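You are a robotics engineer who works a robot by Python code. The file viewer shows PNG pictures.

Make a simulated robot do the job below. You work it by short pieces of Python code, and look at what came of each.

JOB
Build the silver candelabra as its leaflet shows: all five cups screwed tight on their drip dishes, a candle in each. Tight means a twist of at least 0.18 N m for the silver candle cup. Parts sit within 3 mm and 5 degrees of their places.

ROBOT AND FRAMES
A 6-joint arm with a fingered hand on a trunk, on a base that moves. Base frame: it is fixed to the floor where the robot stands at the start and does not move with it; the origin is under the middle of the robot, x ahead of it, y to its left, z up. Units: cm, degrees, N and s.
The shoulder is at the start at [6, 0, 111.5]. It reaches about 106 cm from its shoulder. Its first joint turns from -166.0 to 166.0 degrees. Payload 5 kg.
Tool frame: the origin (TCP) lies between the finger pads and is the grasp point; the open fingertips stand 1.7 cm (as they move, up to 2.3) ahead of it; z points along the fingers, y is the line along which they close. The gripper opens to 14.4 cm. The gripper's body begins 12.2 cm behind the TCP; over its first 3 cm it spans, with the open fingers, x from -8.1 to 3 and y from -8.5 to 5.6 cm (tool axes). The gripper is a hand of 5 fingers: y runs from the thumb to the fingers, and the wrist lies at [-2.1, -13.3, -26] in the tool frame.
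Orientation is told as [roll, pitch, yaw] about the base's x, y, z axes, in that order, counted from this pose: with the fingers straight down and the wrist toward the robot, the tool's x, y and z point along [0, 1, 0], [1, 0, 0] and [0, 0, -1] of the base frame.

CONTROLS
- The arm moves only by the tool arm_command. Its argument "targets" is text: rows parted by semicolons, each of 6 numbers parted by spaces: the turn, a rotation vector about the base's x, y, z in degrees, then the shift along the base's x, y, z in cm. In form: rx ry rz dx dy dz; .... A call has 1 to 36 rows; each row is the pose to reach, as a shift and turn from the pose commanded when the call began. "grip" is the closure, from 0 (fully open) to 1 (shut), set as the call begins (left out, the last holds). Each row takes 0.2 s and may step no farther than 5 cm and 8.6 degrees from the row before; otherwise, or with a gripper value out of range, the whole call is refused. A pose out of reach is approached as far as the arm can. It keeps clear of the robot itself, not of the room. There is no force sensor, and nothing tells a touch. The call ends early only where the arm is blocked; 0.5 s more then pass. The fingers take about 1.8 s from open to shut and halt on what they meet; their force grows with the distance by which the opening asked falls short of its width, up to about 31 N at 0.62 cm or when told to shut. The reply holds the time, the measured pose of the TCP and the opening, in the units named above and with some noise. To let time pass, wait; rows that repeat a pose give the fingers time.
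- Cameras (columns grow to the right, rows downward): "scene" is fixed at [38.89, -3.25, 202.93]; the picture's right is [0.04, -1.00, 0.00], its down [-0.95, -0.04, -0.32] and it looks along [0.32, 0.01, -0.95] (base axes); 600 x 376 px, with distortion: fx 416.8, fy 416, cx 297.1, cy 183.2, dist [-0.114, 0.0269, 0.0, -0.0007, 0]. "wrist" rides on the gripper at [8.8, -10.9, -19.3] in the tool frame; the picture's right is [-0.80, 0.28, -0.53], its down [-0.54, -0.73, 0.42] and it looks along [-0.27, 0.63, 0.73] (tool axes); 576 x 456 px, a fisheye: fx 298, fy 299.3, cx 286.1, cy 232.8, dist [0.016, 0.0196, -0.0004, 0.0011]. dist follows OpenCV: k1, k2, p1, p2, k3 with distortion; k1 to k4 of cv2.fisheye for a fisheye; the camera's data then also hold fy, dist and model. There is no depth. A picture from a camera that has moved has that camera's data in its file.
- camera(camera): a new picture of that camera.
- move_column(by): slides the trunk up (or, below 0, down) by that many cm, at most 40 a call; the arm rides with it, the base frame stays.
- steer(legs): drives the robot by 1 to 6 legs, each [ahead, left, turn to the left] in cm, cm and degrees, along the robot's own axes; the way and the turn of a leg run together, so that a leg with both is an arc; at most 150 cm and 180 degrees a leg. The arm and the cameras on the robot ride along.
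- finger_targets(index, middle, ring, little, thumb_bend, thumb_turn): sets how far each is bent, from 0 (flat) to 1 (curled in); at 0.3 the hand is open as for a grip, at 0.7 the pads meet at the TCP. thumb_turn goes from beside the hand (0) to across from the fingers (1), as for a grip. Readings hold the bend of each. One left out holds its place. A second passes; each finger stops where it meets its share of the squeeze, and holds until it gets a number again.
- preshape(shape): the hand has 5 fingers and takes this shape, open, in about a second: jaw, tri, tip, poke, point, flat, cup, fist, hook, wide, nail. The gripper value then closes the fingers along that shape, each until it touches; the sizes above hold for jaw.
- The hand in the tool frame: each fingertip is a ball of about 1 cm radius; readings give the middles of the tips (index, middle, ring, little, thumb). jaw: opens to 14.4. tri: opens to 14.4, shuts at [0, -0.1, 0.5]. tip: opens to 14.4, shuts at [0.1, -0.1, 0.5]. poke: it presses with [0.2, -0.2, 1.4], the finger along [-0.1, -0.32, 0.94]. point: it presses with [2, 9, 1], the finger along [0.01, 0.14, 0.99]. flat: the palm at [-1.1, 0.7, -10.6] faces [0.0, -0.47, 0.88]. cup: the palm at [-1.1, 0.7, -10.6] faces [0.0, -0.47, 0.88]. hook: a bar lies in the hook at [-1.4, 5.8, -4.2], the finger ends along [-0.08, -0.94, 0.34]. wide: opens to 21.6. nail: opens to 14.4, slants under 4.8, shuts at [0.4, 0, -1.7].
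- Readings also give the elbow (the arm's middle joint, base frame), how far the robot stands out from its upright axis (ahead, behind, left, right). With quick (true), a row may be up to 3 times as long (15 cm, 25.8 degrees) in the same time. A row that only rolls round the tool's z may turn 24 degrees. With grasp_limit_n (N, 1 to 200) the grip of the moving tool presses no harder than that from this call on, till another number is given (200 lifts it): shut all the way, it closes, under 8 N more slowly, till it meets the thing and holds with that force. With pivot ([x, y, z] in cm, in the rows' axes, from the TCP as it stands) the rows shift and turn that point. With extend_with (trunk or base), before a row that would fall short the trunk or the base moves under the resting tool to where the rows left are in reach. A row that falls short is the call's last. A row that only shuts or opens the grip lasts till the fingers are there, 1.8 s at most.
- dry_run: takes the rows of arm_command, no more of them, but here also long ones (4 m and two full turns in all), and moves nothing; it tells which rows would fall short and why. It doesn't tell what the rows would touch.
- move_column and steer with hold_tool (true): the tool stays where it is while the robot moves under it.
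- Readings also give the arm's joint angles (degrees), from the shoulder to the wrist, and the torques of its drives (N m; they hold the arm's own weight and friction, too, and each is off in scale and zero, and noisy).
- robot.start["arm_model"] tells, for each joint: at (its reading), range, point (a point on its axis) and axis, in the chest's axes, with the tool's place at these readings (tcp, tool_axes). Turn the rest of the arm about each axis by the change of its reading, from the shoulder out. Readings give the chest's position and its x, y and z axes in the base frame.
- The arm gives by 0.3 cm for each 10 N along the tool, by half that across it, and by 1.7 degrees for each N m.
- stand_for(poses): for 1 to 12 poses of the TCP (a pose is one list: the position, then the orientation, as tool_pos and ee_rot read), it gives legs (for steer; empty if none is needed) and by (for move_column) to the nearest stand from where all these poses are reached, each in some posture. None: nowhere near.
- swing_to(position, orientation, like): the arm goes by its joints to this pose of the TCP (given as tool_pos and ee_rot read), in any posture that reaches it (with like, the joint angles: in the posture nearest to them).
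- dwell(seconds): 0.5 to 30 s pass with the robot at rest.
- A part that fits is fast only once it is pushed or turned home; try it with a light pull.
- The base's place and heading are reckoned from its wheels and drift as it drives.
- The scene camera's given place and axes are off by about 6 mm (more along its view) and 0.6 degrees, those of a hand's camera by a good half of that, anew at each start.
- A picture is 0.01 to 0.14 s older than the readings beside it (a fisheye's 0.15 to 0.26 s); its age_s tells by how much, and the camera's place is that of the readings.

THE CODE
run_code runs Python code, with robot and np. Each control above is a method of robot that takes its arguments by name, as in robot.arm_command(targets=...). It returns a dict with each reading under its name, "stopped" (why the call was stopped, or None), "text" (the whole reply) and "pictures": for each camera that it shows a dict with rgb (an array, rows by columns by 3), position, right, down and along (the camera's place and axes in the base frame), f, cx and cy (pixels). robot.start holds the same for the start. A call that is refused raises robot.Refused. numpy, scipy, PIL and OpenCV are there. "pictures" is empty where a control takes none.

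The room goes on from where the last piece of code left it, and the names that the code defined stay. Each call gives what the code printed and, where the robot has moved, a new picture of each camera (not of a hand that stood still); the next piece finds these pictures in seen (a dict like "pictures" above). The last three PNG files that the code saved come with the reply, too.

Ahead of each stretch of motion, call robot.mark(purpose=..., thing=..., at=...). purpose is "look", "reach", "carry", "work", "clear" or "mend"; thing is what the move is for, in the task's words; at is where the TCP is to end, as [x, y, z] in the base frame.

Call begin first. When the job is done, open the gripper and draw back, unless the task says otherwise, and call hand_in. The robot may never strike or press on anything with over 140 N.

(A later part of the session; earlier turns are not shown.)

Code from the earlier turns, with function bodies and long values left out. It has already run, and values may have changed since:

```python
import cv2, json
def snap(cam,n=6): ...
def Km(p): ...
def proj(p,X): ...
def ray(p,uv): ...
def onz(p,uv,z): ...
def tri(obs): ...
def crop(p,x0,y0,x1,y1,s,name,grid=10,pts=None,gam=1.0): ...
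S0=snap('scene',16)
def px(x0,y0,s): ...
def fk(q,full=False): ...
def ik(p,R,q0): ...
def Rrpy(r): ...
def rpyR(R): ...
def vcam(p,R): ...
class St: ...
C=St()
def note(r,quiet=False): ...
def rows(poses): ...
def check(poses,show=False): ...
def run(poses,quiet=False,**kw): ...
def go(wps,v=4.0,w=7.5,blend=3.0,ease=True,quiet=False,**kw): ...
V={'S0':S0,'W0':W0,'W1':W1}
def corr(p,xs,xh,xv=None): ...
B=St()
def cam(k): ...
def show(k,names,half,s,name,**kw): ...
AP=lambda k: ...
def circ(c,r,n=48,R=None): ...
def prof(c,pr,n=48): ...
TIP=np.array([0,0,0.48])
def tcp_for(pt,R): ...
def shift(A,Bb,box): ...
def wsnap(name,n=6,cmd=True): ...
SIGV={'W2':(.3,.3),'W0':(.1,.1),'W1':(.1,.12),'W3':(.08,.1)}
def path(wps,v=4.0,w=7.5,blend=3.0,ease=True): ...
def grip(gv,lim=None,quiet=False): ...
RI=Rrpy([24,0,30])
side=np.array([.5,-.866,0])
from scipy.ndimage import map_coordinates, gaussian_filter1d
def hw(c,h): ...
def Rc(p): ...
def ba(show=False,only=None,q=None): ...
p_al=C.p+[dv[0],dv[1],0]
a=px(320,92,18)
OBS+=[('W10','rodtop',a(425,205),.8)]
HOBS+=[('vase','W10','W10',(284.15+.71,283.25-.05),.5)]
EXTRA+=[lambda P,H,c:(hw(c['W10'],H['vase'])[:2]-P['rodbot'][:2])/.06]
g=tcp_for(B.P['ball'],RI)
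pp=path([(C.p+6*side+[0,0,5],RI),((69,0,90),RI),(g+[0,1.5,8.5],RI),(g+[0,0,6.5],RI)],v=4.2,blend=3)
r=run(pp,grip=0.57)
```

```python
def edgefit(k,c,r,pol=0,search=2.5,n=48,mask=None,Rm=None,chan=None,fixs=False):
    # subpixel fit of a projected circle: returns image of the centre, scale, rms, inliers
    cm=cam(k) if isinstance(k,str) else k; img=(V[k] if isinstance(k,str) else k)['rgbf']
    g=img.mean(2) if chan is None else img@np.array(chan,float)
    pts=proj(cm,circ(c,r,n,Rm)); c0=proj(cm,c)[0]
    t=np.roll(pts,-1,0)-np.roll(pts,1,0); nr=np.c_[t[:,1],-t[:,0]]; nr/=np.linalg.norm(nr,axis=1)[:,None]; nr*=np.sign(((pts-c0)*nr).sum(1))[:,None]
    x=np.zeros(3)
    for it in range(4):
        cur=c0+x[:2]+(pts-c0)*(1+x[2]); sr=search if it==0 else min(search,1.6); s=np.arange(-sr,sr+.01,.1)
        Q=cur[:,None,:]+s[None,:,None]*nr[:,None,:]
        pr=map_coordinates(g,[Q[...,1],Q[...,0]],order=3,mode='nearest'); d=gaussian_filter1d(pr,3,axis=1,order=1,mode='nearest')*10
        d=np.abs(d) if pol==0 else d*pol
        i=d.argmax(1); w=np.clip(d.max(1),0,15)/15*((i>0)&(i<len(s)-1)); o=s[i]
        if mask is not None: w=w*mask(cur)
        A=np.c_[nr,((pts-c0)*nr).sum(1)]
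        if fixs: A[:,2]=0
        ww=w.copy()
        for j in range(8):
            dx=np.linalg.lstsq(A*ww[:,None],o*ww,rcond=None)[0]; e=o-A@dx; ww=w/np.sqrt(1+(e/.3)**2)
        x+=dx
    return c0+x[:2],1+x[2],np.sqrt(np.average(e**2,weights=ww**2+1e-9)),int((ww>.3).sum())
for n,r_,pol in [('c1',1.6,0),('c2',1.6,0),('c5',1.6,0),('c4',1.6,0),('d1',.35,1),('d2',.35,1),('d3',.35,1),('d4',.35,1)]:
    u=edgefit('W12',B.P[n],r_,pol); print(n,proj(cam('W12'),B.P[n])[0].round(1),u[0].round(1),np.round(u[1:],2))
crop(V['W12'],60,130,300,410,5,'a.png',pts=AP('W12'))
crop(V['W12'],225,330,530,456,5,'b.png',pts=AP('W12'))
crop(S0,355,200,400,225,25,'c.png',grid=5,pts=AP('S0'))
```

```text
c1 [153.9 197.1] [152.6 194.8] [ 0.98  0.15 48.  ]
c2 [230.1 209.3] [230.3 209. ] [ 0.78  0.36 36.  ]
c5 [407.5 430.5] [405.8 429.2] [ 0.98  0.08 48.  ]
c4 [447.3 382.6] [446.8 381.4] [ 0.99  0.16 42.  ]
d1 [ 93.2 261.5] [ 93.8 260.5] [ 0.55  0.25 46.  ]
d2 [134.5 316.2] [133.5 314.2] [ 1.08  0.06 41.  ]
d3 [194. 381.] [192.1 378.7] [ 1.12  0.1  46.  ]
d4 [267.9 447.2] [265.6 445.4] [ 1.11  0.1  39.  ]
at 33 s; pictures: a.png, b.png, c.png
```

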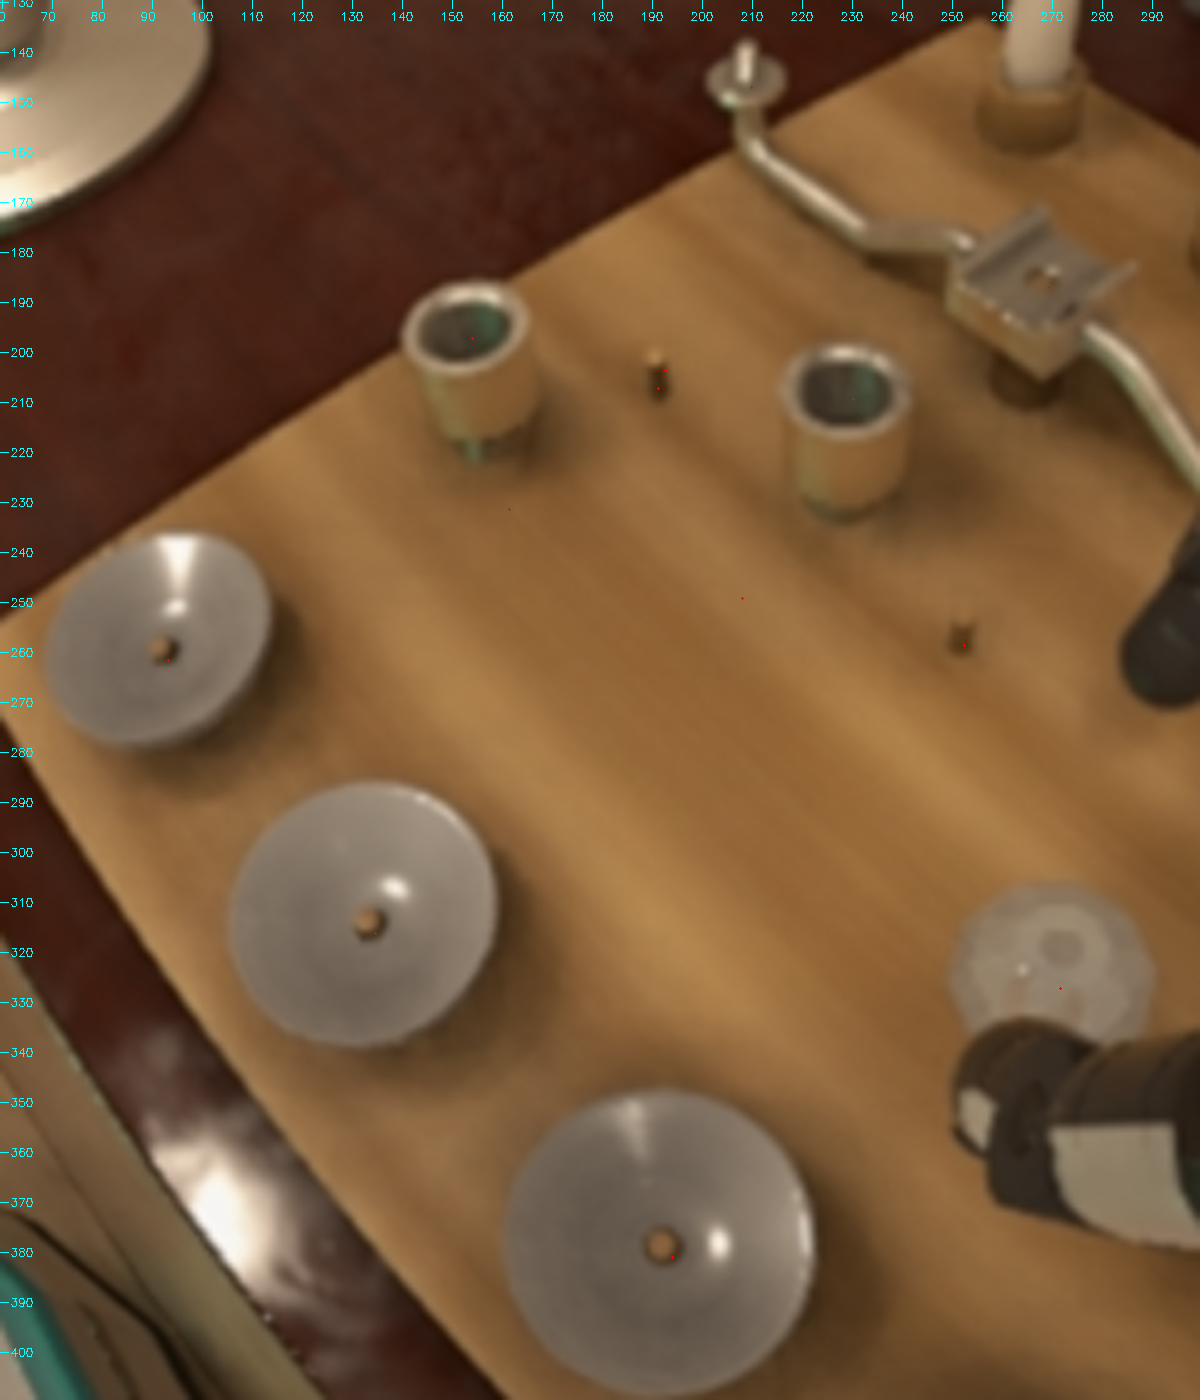

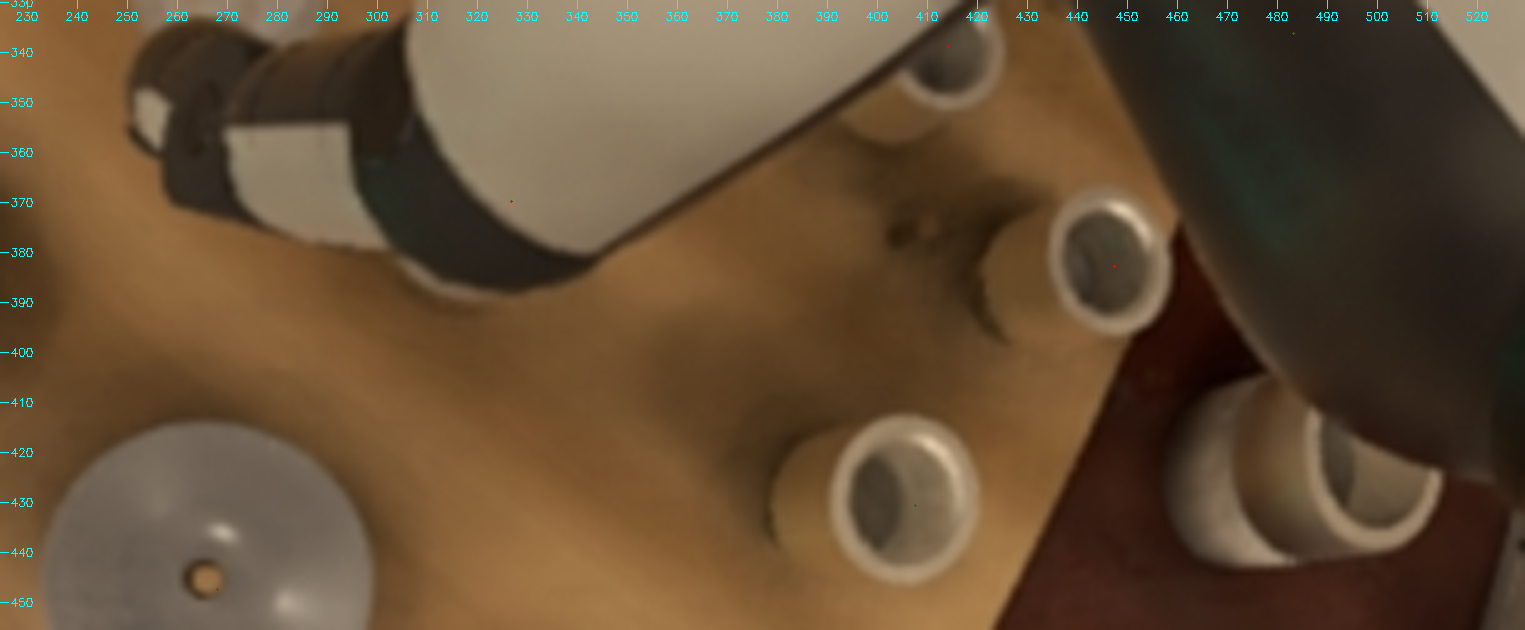

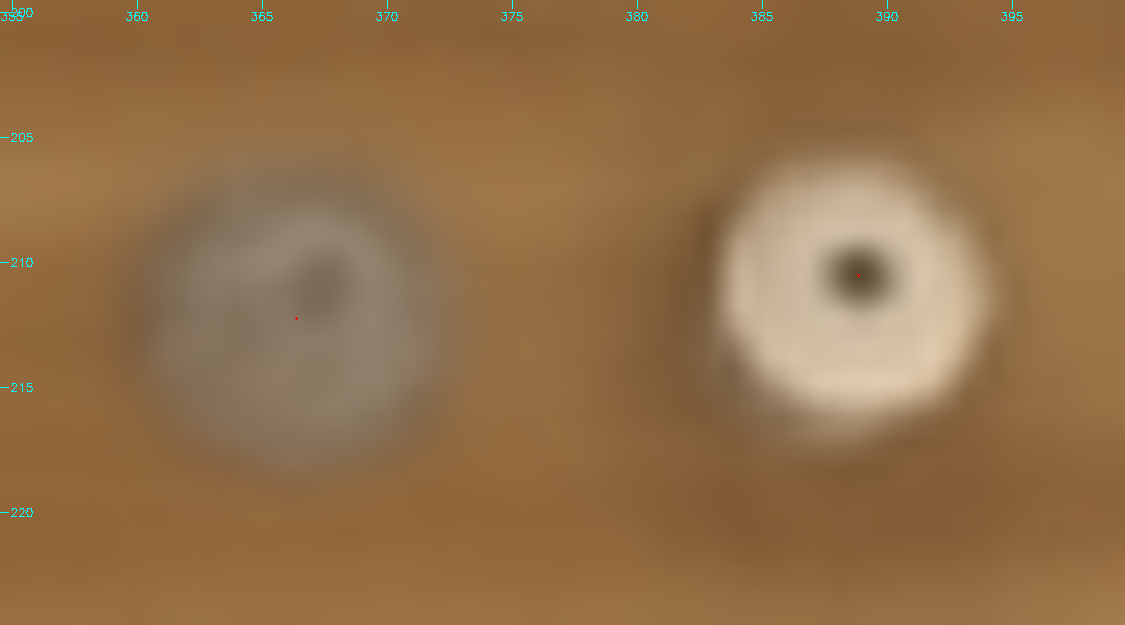

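```python
a=px(60,130,5); c=px(355,200,25); d=px(215,255,9)
SIGV['W12']=(.12,.12)
OBS+=[('W12','c1',(152.6,194.8),.3),('W12','c2',a(845,391),.5),('W12','c5',(405.8,429.2),.3),('W12','c4',(446.8,381.4),.3),('W12','d1',a(163,649),.5),('W12','d2',(133.5,314.2),.3),('W12','d3',(192.1,378.7),.3),('W12','d4',(265.6,445.4),.3),
('W12','L_l',a(746,79),.5),('W12','L_c',a(1042,277),.5),('W12','p1t',a(655,357),.7),('W12','balltop',d(517,583),.3),('S0','balltop',c(318,288),.4),('W12','ball',(270,325.5),.6)]
EXTRA+=[lambda P,H,c:(P['balltop'][:2]-P['ball'][:2])/.05, lambda P,H,c:(P['ball'][2]-(P['balltop'][2]+P['bFL'][2])/2)/.1]
ba(only=['ball','balltop','bFL']); print(B.xv['W12'].round(2))
def local(k,X):
    # point X (fit frame) expressed in the frame of the commanded pose at view k
    v=V[k]; c0=corr(v,B.xs,B.xh); c1=cam(k)
    h=Rc(c1).T@(np.array(X)-c1['position']); Xm=hw(c0,h)
    return Xm+(v['raw'][2]-v['tp'])
bl=local('W12',B.P['ball']); print(bl)
g=tcp_for(bl+[0,0,.05],RI)
r=go([(g+[0,0,3],RI),(g,RI)],v=2.5)
wsnap('W13')
crop(V['W13'],235,245,335,345,9,'b.png',pts=AP('W13'))
```

```text
xs [ 0.2   0.05  0.4  -0.2   0.1  -0.55] xh [-0.1  -0.03  0.13  0.1   0.04  0.13] sd [0.11 0.13 0.16 0.1  0.09 0.09] rms 0.36
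ball [ 71.63 -23.75  78.31] [0.14 0.12 0.28]
balltop [ 71.62 -23.75  80.  ] [0.14 0.12 0.34]
bFL [55.3  -0.93 76.62] [0.11 0.11 0.23]
[ 0.01 -0.12 -0.08 -0.1   0.03  0.02]
[ 71.59161181 -23.52447939  78.45989423]
t 34.9 pos [71.7, -23.73, 78.85] rot [24.1, -0.1, 29.8] dp [ 0.01 -0.04 -0.1 ] dr [ 0.1 -0.  -0.2] open 6.21 stop None 
  q [34.4, 73.6, 0.0, 44.6, 21.5, 85.1, -99.9] tq [1.18, -39.17, 0.18, -13.16, 2.48, 1.56, -0.04] chest 111.47
at 35 s; pictures: scene, wrist, b.png
```

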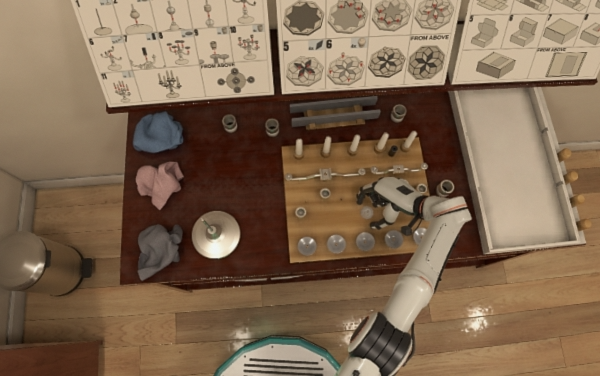

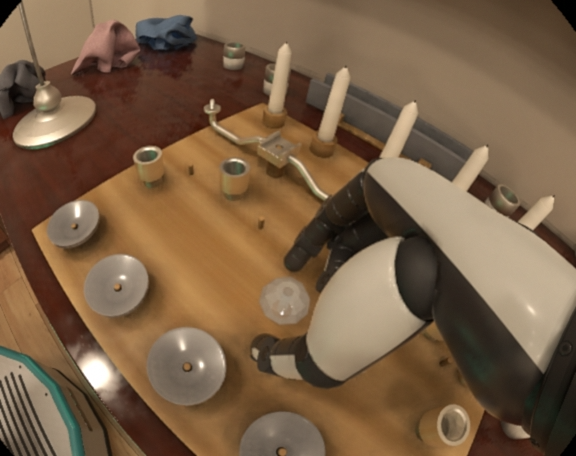

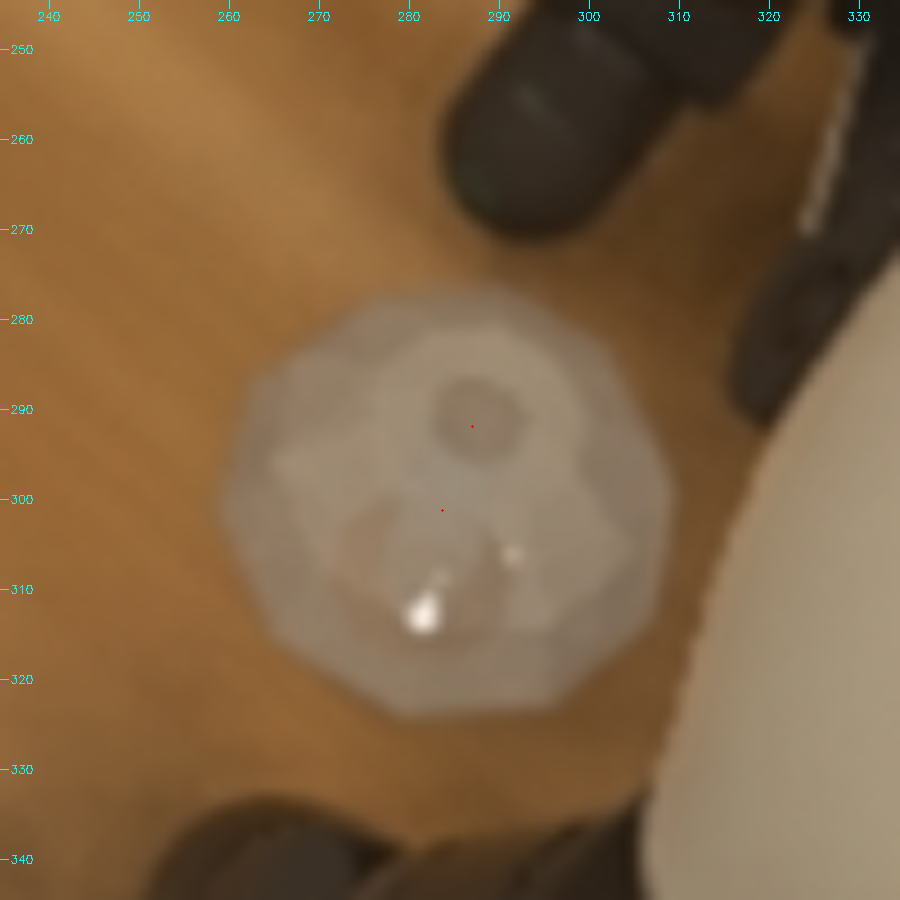

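```python
print(proj(cam('W13'),V['W13']['tp']+V['W13']['tR']@TIP))
r=grip(1.0,10); print(r['fingertips'])
wsnap('W14')
u=edgefit('W13',B.P['balltop'],.4,1); print(u)
u=edgefit('W14',B.P['balltop'],.4,1); print(u)
crop(V['W14'],245,260,325,340,12,'b.png',pts=AP('W14'),grid=5)
crop(V['W13'],245,260,325,340,12,'a.png',pts=AP('W13'),grid=5)
```

```text
[[282.06041368 299.37769464]]
t 36.6 pos [71.7, -23.73, 78.83] rot [24.1, -0.1, 29.7] dp [ 0.01 -0.04 -0.12] dr [ 0.1 -0.  -0.3] open 3.95 stop None 
  q [34.4, 73.5, 0.0, 44.6, 21.5, 85.0, -99.9] tq [1.02, -39.49, -0.1, -13.19, 2.6, 1.55, -0.02] chest 111.46
[[0.06, 2.68, 0.51], [-1.23, -0.47, -7.03], [-3.62, -0.95, -8.22], [-5.08, -1.1, -9.04], [-0.05, -2.98, 0.35]]
(array([287.64520321, 291.22116286]), np.float64(1.0148923363584257), np.float64(0.12837916589200357), 47)
(array([286.69658249, 292.1612497 ]), np.float64(1.0056201121231931), np.float64(0.13123364690844894), 48)
at 37 s; pictures: scene, wrist, b.png, a.png
```

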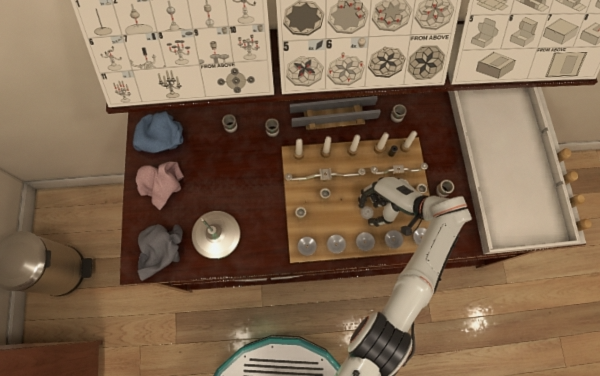

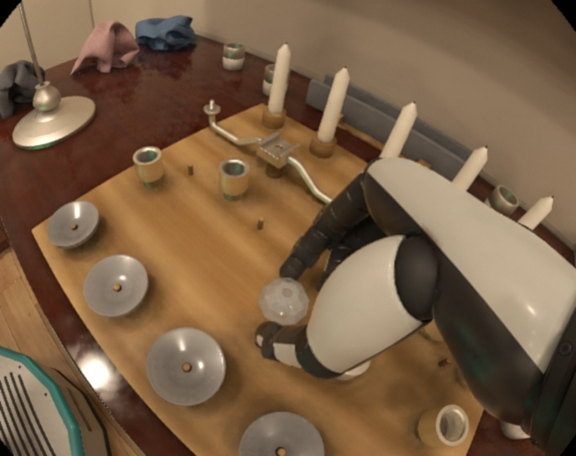

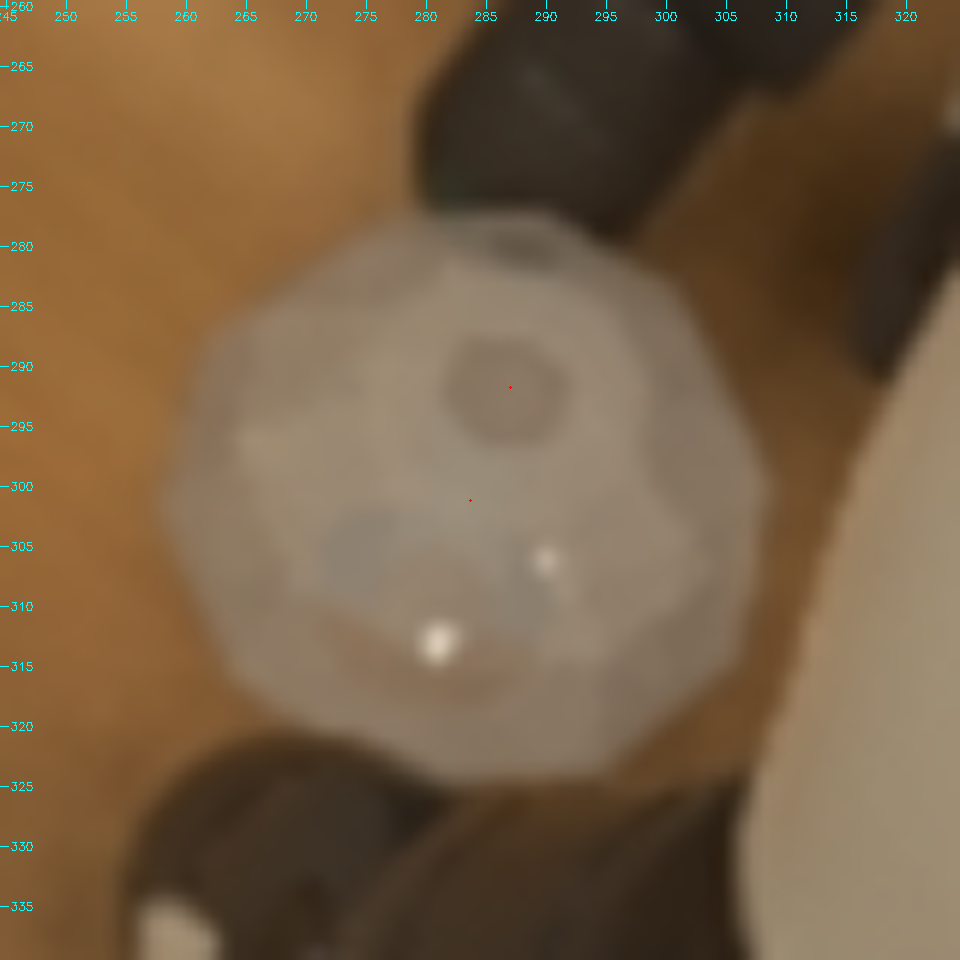

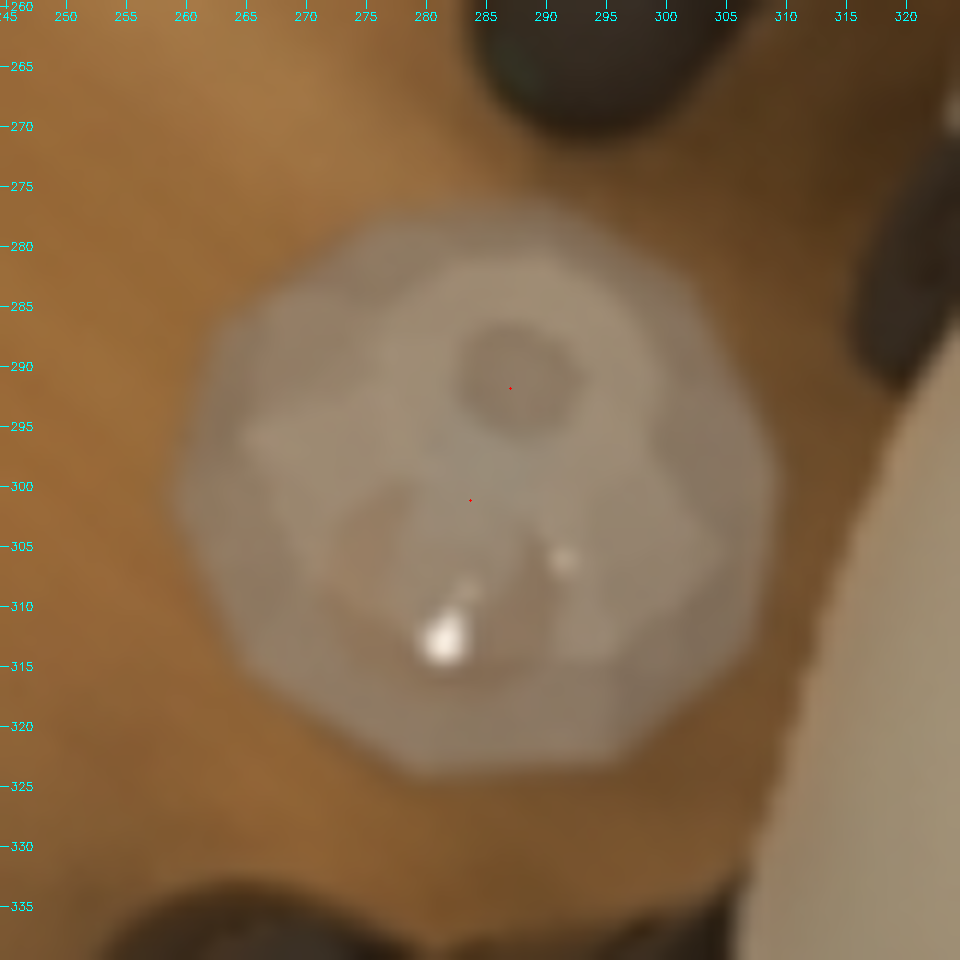

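```python
def gshift(A,Bb,box,mode=cv2.MOTION_TRANSLATION):
    x0,y0,x1,y1=box
    def pre(P):
        g=np.log(P['rgbf'].mean(2)+8).astype(np.float32); g=cv2.GaussianBlur(g,(0,0),1.0)-cv2.GaussianBlur(g,(0,0),3); return g[y0:y1,x0:x1].copy()
    M=np.eye(2,3,dtype=np.float32); cc,M=cv2.findTransformECC(pre(A),pre(Bb),M,mode,(3,100,1e-6),None,1); return M[:,2].round(2),round(cc,2)
for k in ['W5','W6','W7','W8','W9','W10','W11','W12','W13','W14']:
    print(k,gshift(V['W7'],V[k],(368,165,420,228)),gshift(V['W7'],V[k],(535,335,572,400)))
print(gshift(V['W13'],V['W14'],(130,135,260,205)),gshift(V['W13'],V['W14'],(140,325,230,410)))
```

```text
W5 (array([0.22, 0.24], dtype=float32), 0.94) (array([-0.37, -0.33], dtype=float32), 0.93)
W6 (array([0.15, 0.06], dtype=float32), 0.99) (array([-0.59, -0.58], dtype=float32), 0.89)
W7 (array([-0., -0.], dtype=float32), 1.0) (array([ 0., -0.], dtype=float32), 1.0)
W8 (array([-0.02, -0.02], dtype=float32), 1.0) (array([-0.04, -0.06], dtype=float32), 1.0)
W9 (array([-0.03, -0.03], dtype=float32), 1.0) (array([-0.03, -0.05], dtype=float32), 1.0)
W10 (array([-0.16, -0.12], dtype=float32), 0.98) (array([-0.1 , -0.12], dtype=float32), 0.98)
W11 (array([-0.3 , -0.33], dtype=float32), 0.97) (array([-0.1, -0.1], dtype=float32), 0.98)
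W12 (array([-0.1 , -0.04], dtype=float32), 0.97) (array([0.15, 0.08], dtype=float32), 0.95)
W13 (array([-0.05,  0.02], dtype=float32), 0.97) (array([0.18, 0.07], dtype=float32), 0.95)
W14 (array([0.04, 0.13], dtype=float32), 0.97) (array([0.17, 0.08], dtype=float32), 0.95)
(array([-0.45,  0.55], dtype=float32), 0.98) (array([-0.52,  0.21], dtype=float32), 0.99)
at 37 s; pictures: none, as the robot has not moved
```

```python
OBS+=[('W13','balltop',(287.65,291.22),.25)]
for n,r_,pol in [('c1',1.57,0),('c2',1.57,0),('c5',1.57,0),('d2',.38,1),('d3',.38,1)]:
    u=edgefit('W13',B.P[n],r_,pol); print(n,proj(cam('W13'),B.P[n])[0].round(1),u[0].round(1),np.round(u[1:],2))
    if abs(u[1]-1)<.06 and u[2]<.25: OBS.append(('W13',n,tuple(u[0]),.3))
SIGV['W13']=(.12,.12)
robot.mark(purpose='carry',thing='glass ball',at=[63,22,84.9])
tgt=tcp_for(B.P['rodtop']+3.2*side+[0,0,2.35],RI)
pp=path([(C.p+[0,0,8],RI),((69,0,97),RI),(tgt+3*side,RI),(tgt,RI)],v=4.2,blend=4); check(pp,True)
r=run(pp); print(r['fingertips'])
wsnap('W15'); V['S15']=snap('scene',6)
u=edgefit('W15',hw(cam('W15'),Rc(cam('W14')).T@(B.P['balltop']-cam('W14')['position'])),.4,1); print(u)
crop(V['W15'],228,268,318,338,15,'a.png',pts=AP('W15'),grid=5)
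crop(V['S15'],195,198,222,228,32,'b.png',grid=5)
```

```text
c1 [146.8 155.1] [146.9 154.4] [ 1.01  0.16 46.  ]
c2 [233.7 167.2] [234.6 166.1] [ 0.79  0.18 42.  ]
c5 [452.6 424.4] [453.7 424.3] [ 0.99  0.09 48.  ]
d2 [117.1 287.5] [117.3 287.2] [ 0.97  0.13 36.  ]
d3 [186.5 366.7] [186.7 366.5] [ 0.99  0.09 48.  ]
check: rows 18 max step 7.8 end [ -2.  23.   0. 102.  42.  51. -71.] min|J6| 51.0 ok
t 41.1 pos [64.52, 19.29, 99.91] rot [24.0, -0.1, 29.7] dp [-0.02 -0.06  0.04] dr [ 0.  -0.1 -0.3] open 3.84 stop None 
  q [-1.9, 22.4, 0.0, 101.9, 42.4, 50.8, -71.1] tq [0.9, -27.13, -0.1, -14.28, 1.99, 0.83, -0.06] chest 111.48
[[0.06, 2.68, 0.51], [-1.2, -0.31, -8.47], [-3.63, -0.7, -9.22], [-5.33, -0.78, -10.01], [-0.1, -2.99, 0.4]]
(array([287.89364173, 292.38827648]), np.float64(1.0198122379857653), np.float64(0.0902083696078258), 46)
at 41 s; pictures: scene, wrist, a.png, b.png
```

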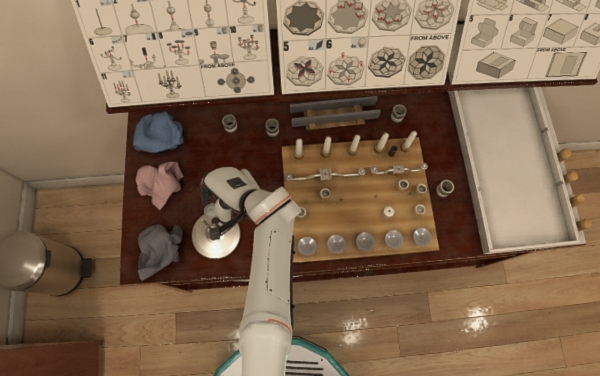

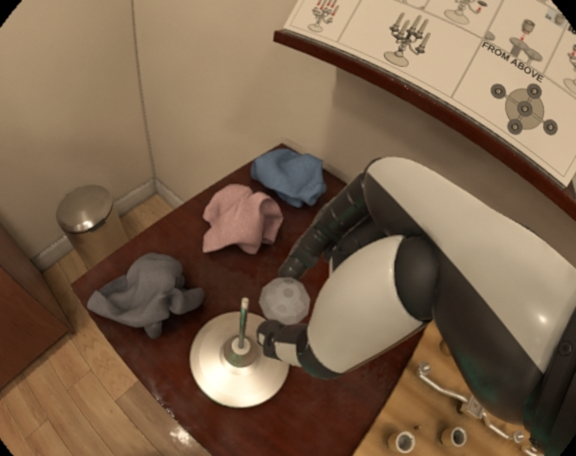

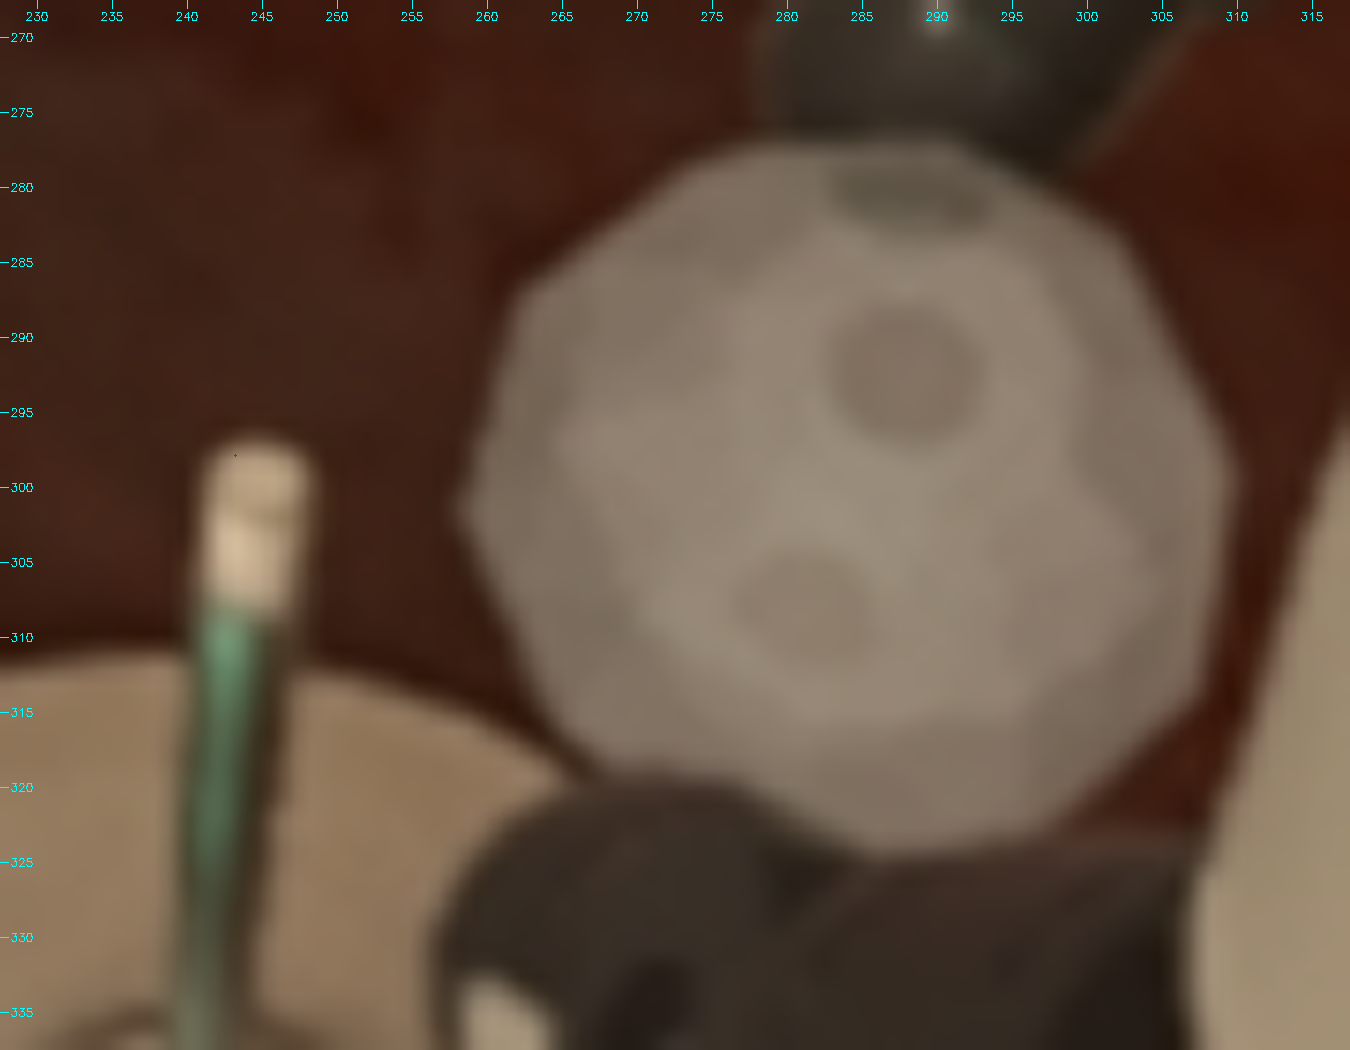

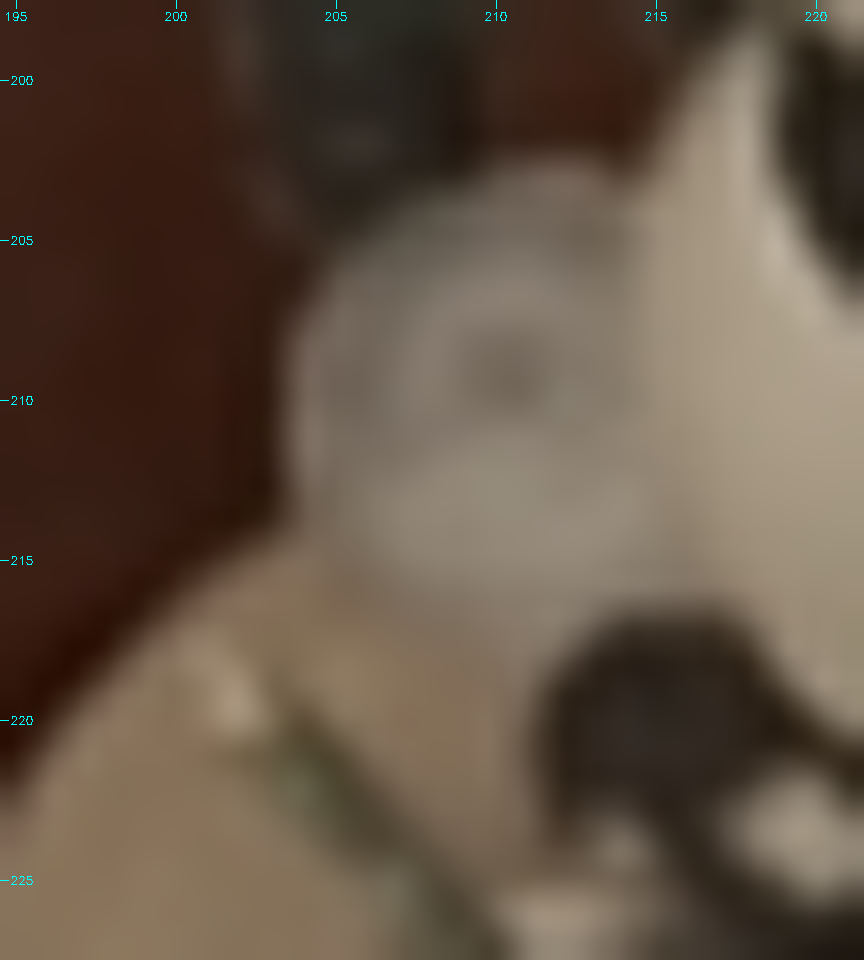

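```python
a=px(228,268,15); b=px(195,198,32)
OBS+=[('W15','rodtop',a(256,480),.3)]
for n,r_,pol in [('c1',1.57,0),('c2',1.57,0)]:
    u=edgefit('W15',B.P[n],r_,pol); print(n,proj(cam('W15'),B.P[n])[0].round(1),u[0].round(1),np.round(u[1:],2))
    if abs(u[1]-1)<.06 and u[2]<.25: OBS.append(('W15',n,tuple(u[0]),.3))
HOBS+=[('ball','W15','W15',(287.9,292.4),.2),('ball','W15','S15',b(510,372),.35),('ballb','W15','W15',a(803,609),.3)]
EXTRA+=[lambda P,H,c:(hw(c['W14'],H['ball'])[2]-P['balltop'][2])/.05, lambda P,H,c:(hw(c['W14'],H['ballb'])[2]-P['bFL'][2])/.06]
dv=ba(only=['rodtop','balltop'],q=lambda P,H,c:np.r_[P['rodtop']-hw(c['W15'],H['ballb']),P['rodtop']-hw(c['W15'],H['ball']),P['rodtop']-hw(c['W7'],H['vase'])])
print(B.xv['W15'].round(2), [(V['W15']['tR'].T@(hw(cam('W15'),B.H[n])-V['W15']['tp'])).round(2) for n in ['ball','ballb','vase']], C.p+dv[:3],p_al)
```

```text
c1 [403.8 440.8] [405.5 440.4] [ 0.88  0.31 43.  ]
c2 [457.2 435.3] [457.6 435.1] [ 0.85  0.3  40.  ]
Traceback (most recent call last):
  File "code38", line 9, in <module>
    dv=ba(only=['rodtop','balltop'],q=lambda P,H,c:np.r_[P['rodtop']-hw(c['W15'],H['ballb']),P['rodtop']-hw(c['W15'],H['ball']),P['rodtop']-hw(c['W7'],H['vase'])])
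  File "code27", line 43, in ba
    s=least_squares(f,x0,loss='soft_l1',f_scale=2,max_nfev=15); x=s.x
  File "code27", line 40, in f
    for e in EXTRA: r.append(np.atleast_1d(e(Pd,H,cams)))
                                           ~^^^^^^^^^^^
  File "code38", line 8, in <lambda>
    EXTRA+=[lambda P,H,c:(hw(c['W14'],H['ball'])[2]-P['balltop'][2])/.05, lambda P,H,c:(hw(c['W14'],H['ballb'])[2]-P['bFL'][2])/.06]
                             ~^^^^^^^
KeyError: 'W14'
at 41 s; pictures: none, as the robot has not moved
```

```python
EXTRA[-2:]=[lambda P,H,c:(hw(c['W13'],H['ball'])[2]-P['balltop'][2])/.06, lambda P,H,c:(hw(c['W13'],H['ballb'])[2]-P['bFL'][2])/.07]
dv=ba(only=['rodtop','balltop'],q=lambda P,H,c:np.r_[P['rodtop']-hw(c['W15'],H['ballb']),P['rodtop']-hw(c['W15'],H['ball']),P['rodtop']-hw(c['W7'],H['vase'])])
print(B.xv['W15'].round(2), [(V['W15']['tR'].T@(hw(cam('W15'),B.H[n])-V['W15']['tp'])).round(2) for n in ['ball','ballb','vase']], C.p+dv[:3],p_al)
```

```text
xs [ 0.19  0.05  0.41 -0.2   0.1  -0.56] xh [-0.1  -0.01  0.17  0.12  0.02  0.14] sd [0.09 0.12 0.16 0.09 0.09 0.08] rms 1.71
rodtop [62.85 22.25 97.06] [0.09 0.1  0.2 ]
balltop [ 71.61 -23.75  80.03] [0.12 0.1  0.27]
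query [-0.622  3.375 -3.231 -1.519  2.942 -4.122 -1.573  2.804 -4.747] sd [2.064 1.12  5.022 0.094 0.066 0.206 0.063 0.05  0.133]
[-0.    0.09  0.03  0.05 -0.    0.01] [array([ 0.62, -0.12, -1.18]), array([ 0.32, -1.12, -0.34]), array([ 1.38,  0.04, -1.79])] [63.91581105 22.72836252 96.64237283] [63.07633509 21.97015033 99.76442098]
at 41 s; pictures: none, as the robot has not moved
```

```python
c15=cam('W15'); B.H['ballb']=Rc(c15).T@(hw(c15,B.H['ball'])-[0,0,3.4]-c15['position'])
dv=ba(only=['rodtop','balltop'],q=lambda P,H,c:np.r_[P['rodtop']-hw(c['W15'],H['ballb']),P['rodtop']-hw(c['W15'],H['ball']),P['rodtop']-hw(c['W7'],H['vase'])])
print(B.xv['W15'].round(2), [(V['W15']['tR'].T@(hw(cam('W15'),B.H[n])-V['W15']['tp'])).round(2) for n in ['ball','ballb','vase']], C.p+dv[:3],p_al)
```

```text
xs [ 0.18  0.03  0.42 -0.19  0.11 -0.56] xh [-0.09 -0.05  0.16  0.11  0.03  0.13] sd [0.09 0.12 0.16 0.09 0.09 0.08] rms 0.36
rodtop [62.87 22.25 97.09] [0.09 0.1  0.21]
balltop [ 71.64 -23.76  80.08] [0.12 0.1  0.27]
query [-1.687  2.792 -0.662 -1.549  2.955 -4.106 -1.572  2.806 -4.75 ] sd [0.073 0.058 0.164 0.093 0.064 0.205 0.063 0.05  0.133]
[-0.01  0.09  0.03  0.05 -0.    0.01] [array([ 0.6 , -0.09, -1.21]), array([-0.73,  0.12,  1.97]), array([ 1.4 ,  0.06, -1.82])] [62.85064615 22.14501556 99.21157872] [63.07633509 21.97015033 99.76442098]
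at 41 s; pictures: none, as the robot has not moved
```

```python
p_al=C.p+[-1.57,2.93,0]; z0=C.p[2]
r=go([(p_al,RI),(p_al+[0,0,-1.7],RI)],v=[2,0.5],blend=0)
wsnap('W16')
u=edgefit('W16',hw(cam('W16'),B.H['ball']),.4,1); print(u,r['fingertips'])
crop(V['W16'],228,268,318,368,11,'a.png',pts=AP('W16'),grid=5)
```

```text
t 43.3 pos [63.07, 22.12, 98.24] rot [24.0, -0.1, 29.7] dp [ 0.1  -0.16  0.07] dr [ 0.  -0.1 -0.3] open 3.72 stop None 
  q [-5.1, 21.9, 0.0, 105.5, 46.8, 46.3, -71.5] tq [0.49, -26.55, -0.1, -14.27, 1.77, 0.68, 0.05] chest 111.48
(array([287.62298908, 292.72227782]), np.float64(1.0157149808304127), np.float64(0.1864640969668689), 47) [[0.06, 2.68, 0.51], [-1.2, -0.31, -8.47], [-3.63, -0.7, -9.22], [-5.33, -0.78, -10.01], [0.07, -2.95, 0.38]]
at 43 s; pictures: scene, wrist, a.png
```

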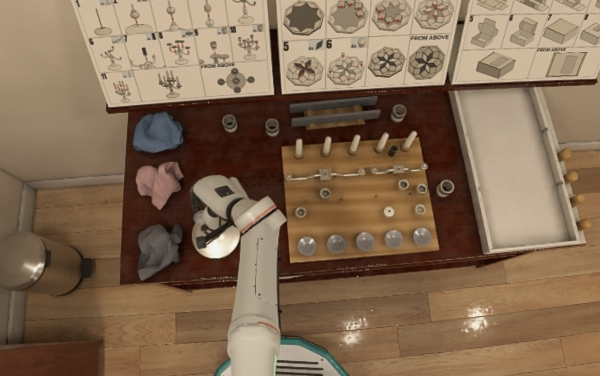

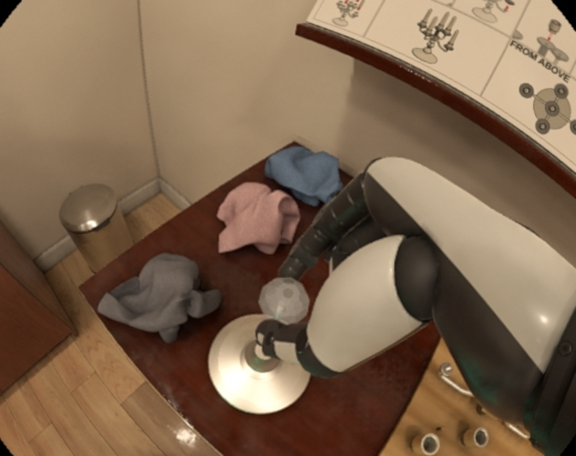

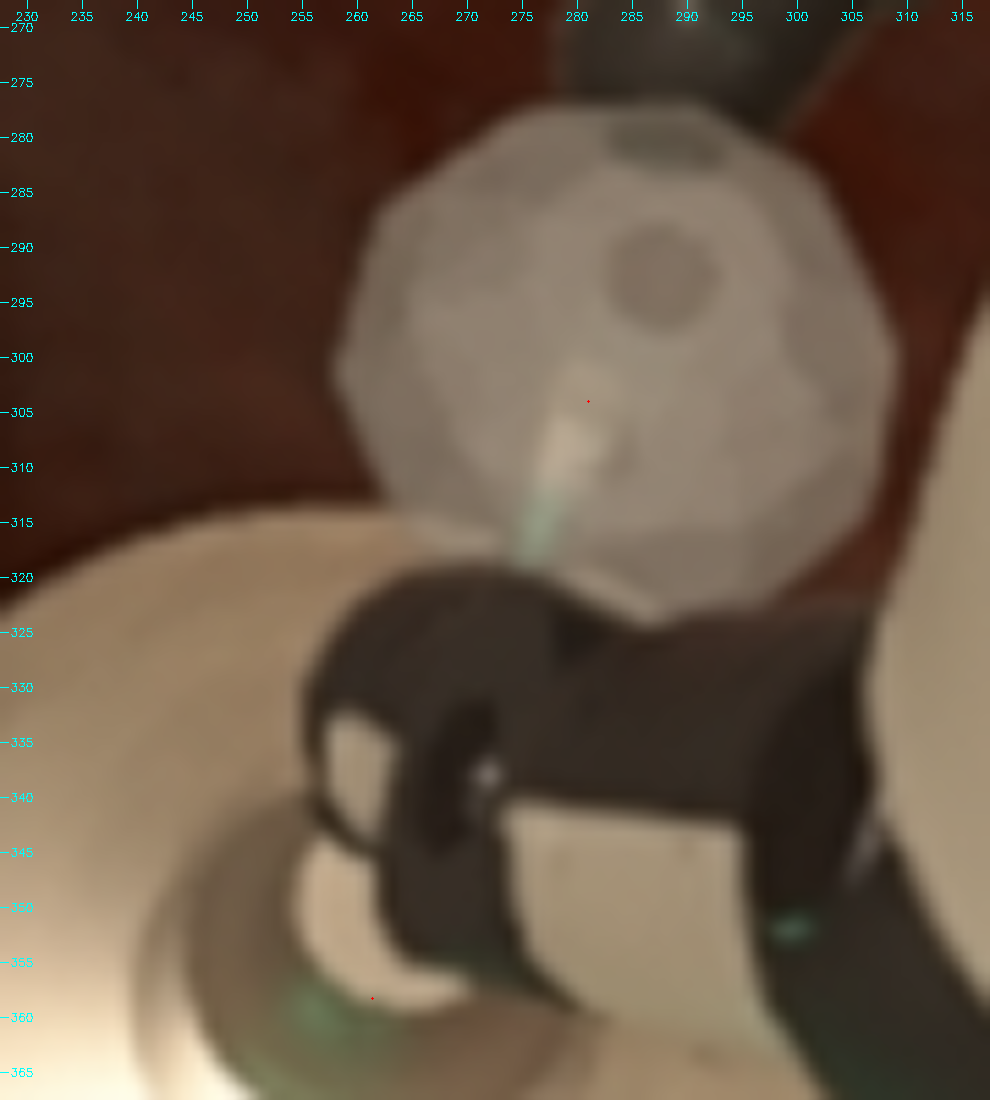

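```python
pe=np.r_[(C.p-0.06*side)[:2],z0-14.9]
r=go([(np.r_[pe[:2],C.p[2]-2],RI),(pe,RI)],v=[1.2,1.9],blend=0)
wsnap('W17')
robot.mark(purpose='clear',thing='glass ball',at=(C.p+6*side+[0,0,5]).tolist())
r=grip(0.57)
wsnap('W18')
crop(V['W17'],235,250,335,350,8,'a.png',pts=AP('W17')); crop(V['W18'],235,250,335,350,8,'b.png',pts=AP('W18'))
def tool_ray(k,uv):
    c=cam(k); R=V[k]['tR']; return R.T@(c['position']-V[k]['tp']),R.T@ray(c,uv)[0]
for uv,x in [((324,284),-1.4),((335,245),-1.4),((300,258),0),((322,238),.3),((345,207),.8),((375,185),1.5)]:
    o,d=tool_ray('W13',uv); print(uv,(o+d*(x-o[0])/d[0]).round(1))
```

```text
t 46.0 pos [62.94, 22.26, 84.88] rot [24.1, -0.1, 30.0] dp [ 0.   -0.08 -0.09] dr [ 0.1 -0.   0. ] open 3.75 stop None 
  q [-5.2, 35.2, 0.0, 107.4, 68.0, 39.5, -93.8] tq [0.44, -28.96, 0.24, -10.73, 1.38, 1.53, 0.03] chest 111.48
t 47.7 pos [62.95, 22.28, 84.91] rot [24.1, -0.1, 30.0] dp [ 0.01 -0.06 -0.06] dr [ 0.1 -0.   0. ] open 6.21 stop None 
  q [-5.2, 35.2, 0.0, 107.4, 68.0, 39.5, -93.7] tq [0.82, -28.68, 0.2, -10.79, 1.23, 1.39, -0.14] chest 111.48
(324, 284) [-1.4  1.1 -2.8]
(335, 245) [-1.4  4.9 -3. ]
(300, 258) [ 0.   3.9 -0.2]
(322, 238) [ 0.3  4.1 -3.6]
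(345, 207) [ 0.8  5.1 -6.6]
(375, 185) [  1.5   3.7 -10.5]
at 48 s; pictures: scene, wrist, a.png, b.png
```

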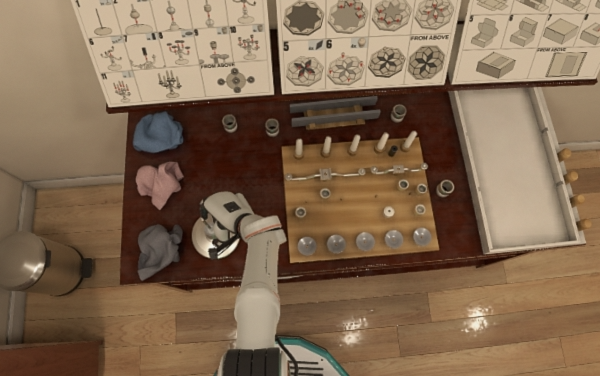

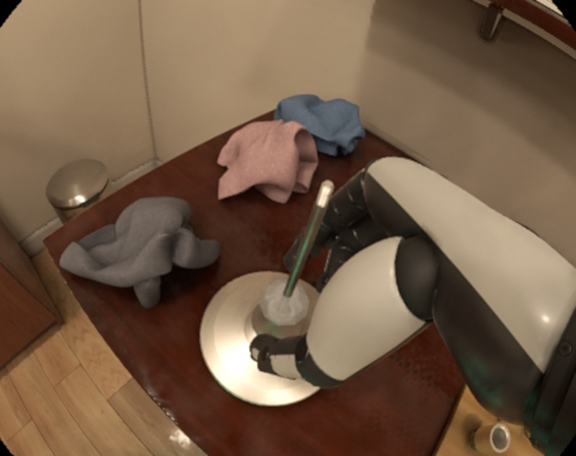

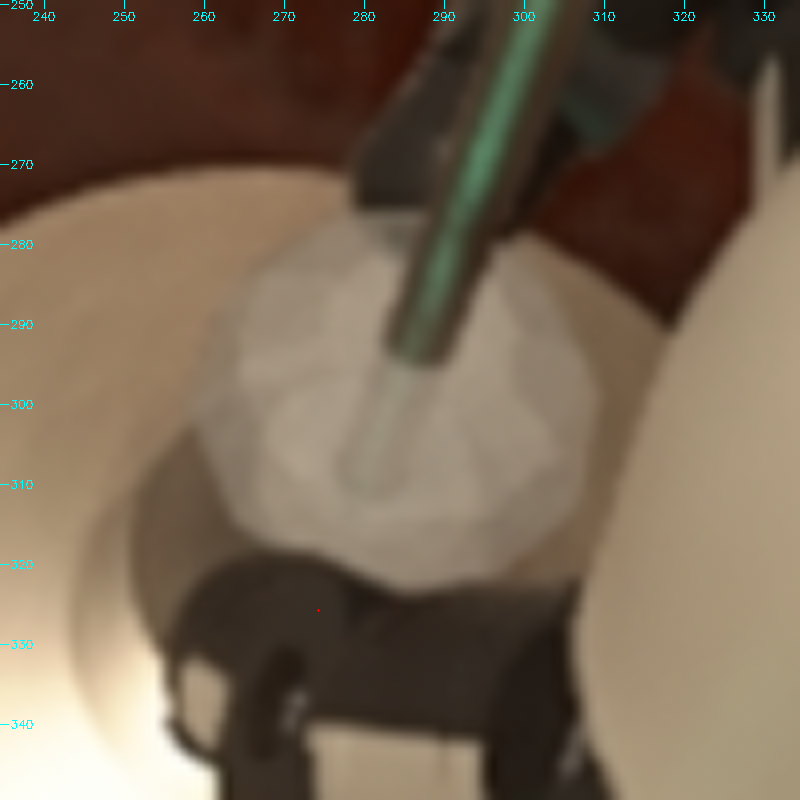

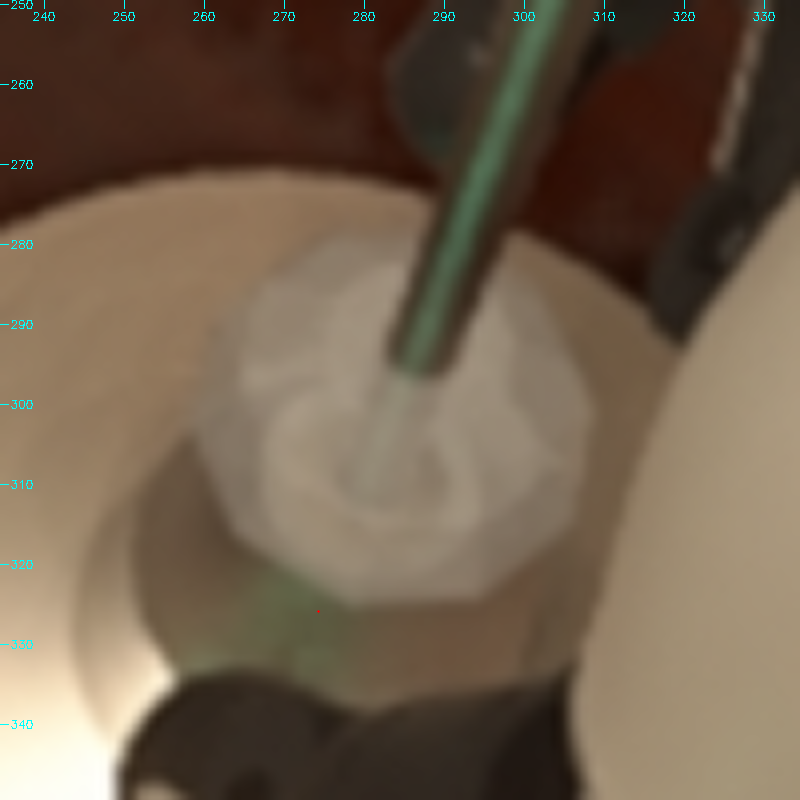

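```python
RB=Rrpy([14,0,30])
wc=B.P['white'].copy(); wc[2]=78.25
g=tcp_for(wc,RB)
pp=path([(C.p+6*side+[0,0,3],RI),((69,-3,90),Rrpy([20,0,30])),(g+[0,1.5,8],RB),(g+[0,0,6],RB)],v=4.2,blend=3); check(pp,True)
robot.mark(purpose='reach',thing='white barrel-shaped stem part',at=g.tolist())
r=run(pp,grip=0.6)
wsnap('W19')
def auto(k,lst,sg=.3):
    for n,r_,pol in lst:
        c0=proj(cam(k),B.P[n])[0]
        if not(12<c0[0]<564 and 12<c0[1]<444): continue
        try: u=edgefit(k,B.P[n],r_,pol)
        except Exception as e: continue
        ok=abs(u[1]-1)<.07 and u[2]<.2 and u[3]>34
        print('  ',n,(u[0]-c0).round(1),np.round(u[1:],2),ok)
        if ok: OBS.append((k,n,tuple(u[0]),sg))
CUPS=[('c%d'%i,1.57,0) for i in range(1,6)]; DH=[('d%d'%i,.38,1) for i in range(1,6)]
auto('W19',CUPS+DH+[('white',.39,1)])
crop(V['W19'],230,280,340,370,10,'a.png',pts=AP('W19'))
```

```text
check: rows 18 max step 8.6 end [  37.   68.    0.   44.   18.   83. -102.] min|J6| 41.0 ok
t 52.2 pos [72.18, -30.56, 84.71] rot [14.0, 0.1, 30.1] dp [-0.05 -0.03 -0.01] dr [-0.1  0.1  0.1] open 5.83 stop None 
  q [37.1, 67.6, 0.0, 44.4, 18.2, 83.1, -102.2] tq [0.81, -38.74, 0.07, -14.26, 2.25, 1.25, 0.1] chest 111.61
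   c1 [-1.2 -1.6] [ 1.    0.12 48.  ] True
   c2 [-1.5 -0.9] [ 0.68  0.14 48.  ] False
   c3 [1.2 1.5] [1.   0.32 0.  ] False
   c4 [-0.2 -1.5] [ 0.95  0.2  14.  ] False
   c5 [-1.1 -2.2] [ 1.    0.11 28.  ] False
   d1 [-0.3 -0.3] [ 0.58  0.23 45.  ] False
   d2 [ 0.2 -0.6] [ 0.42  0.27 40.  ] False
   d3 [0.1 0.2] [ 0.33  0.23 43.  ] False
   d4 [-1.7 -2.1] [ 1.03  0.07 48.  ] True
   white [-1.4 -1.8] [ 0.96  0.13 48.  ] True
at 52 s; pictures: scene, wrist, a.png
```

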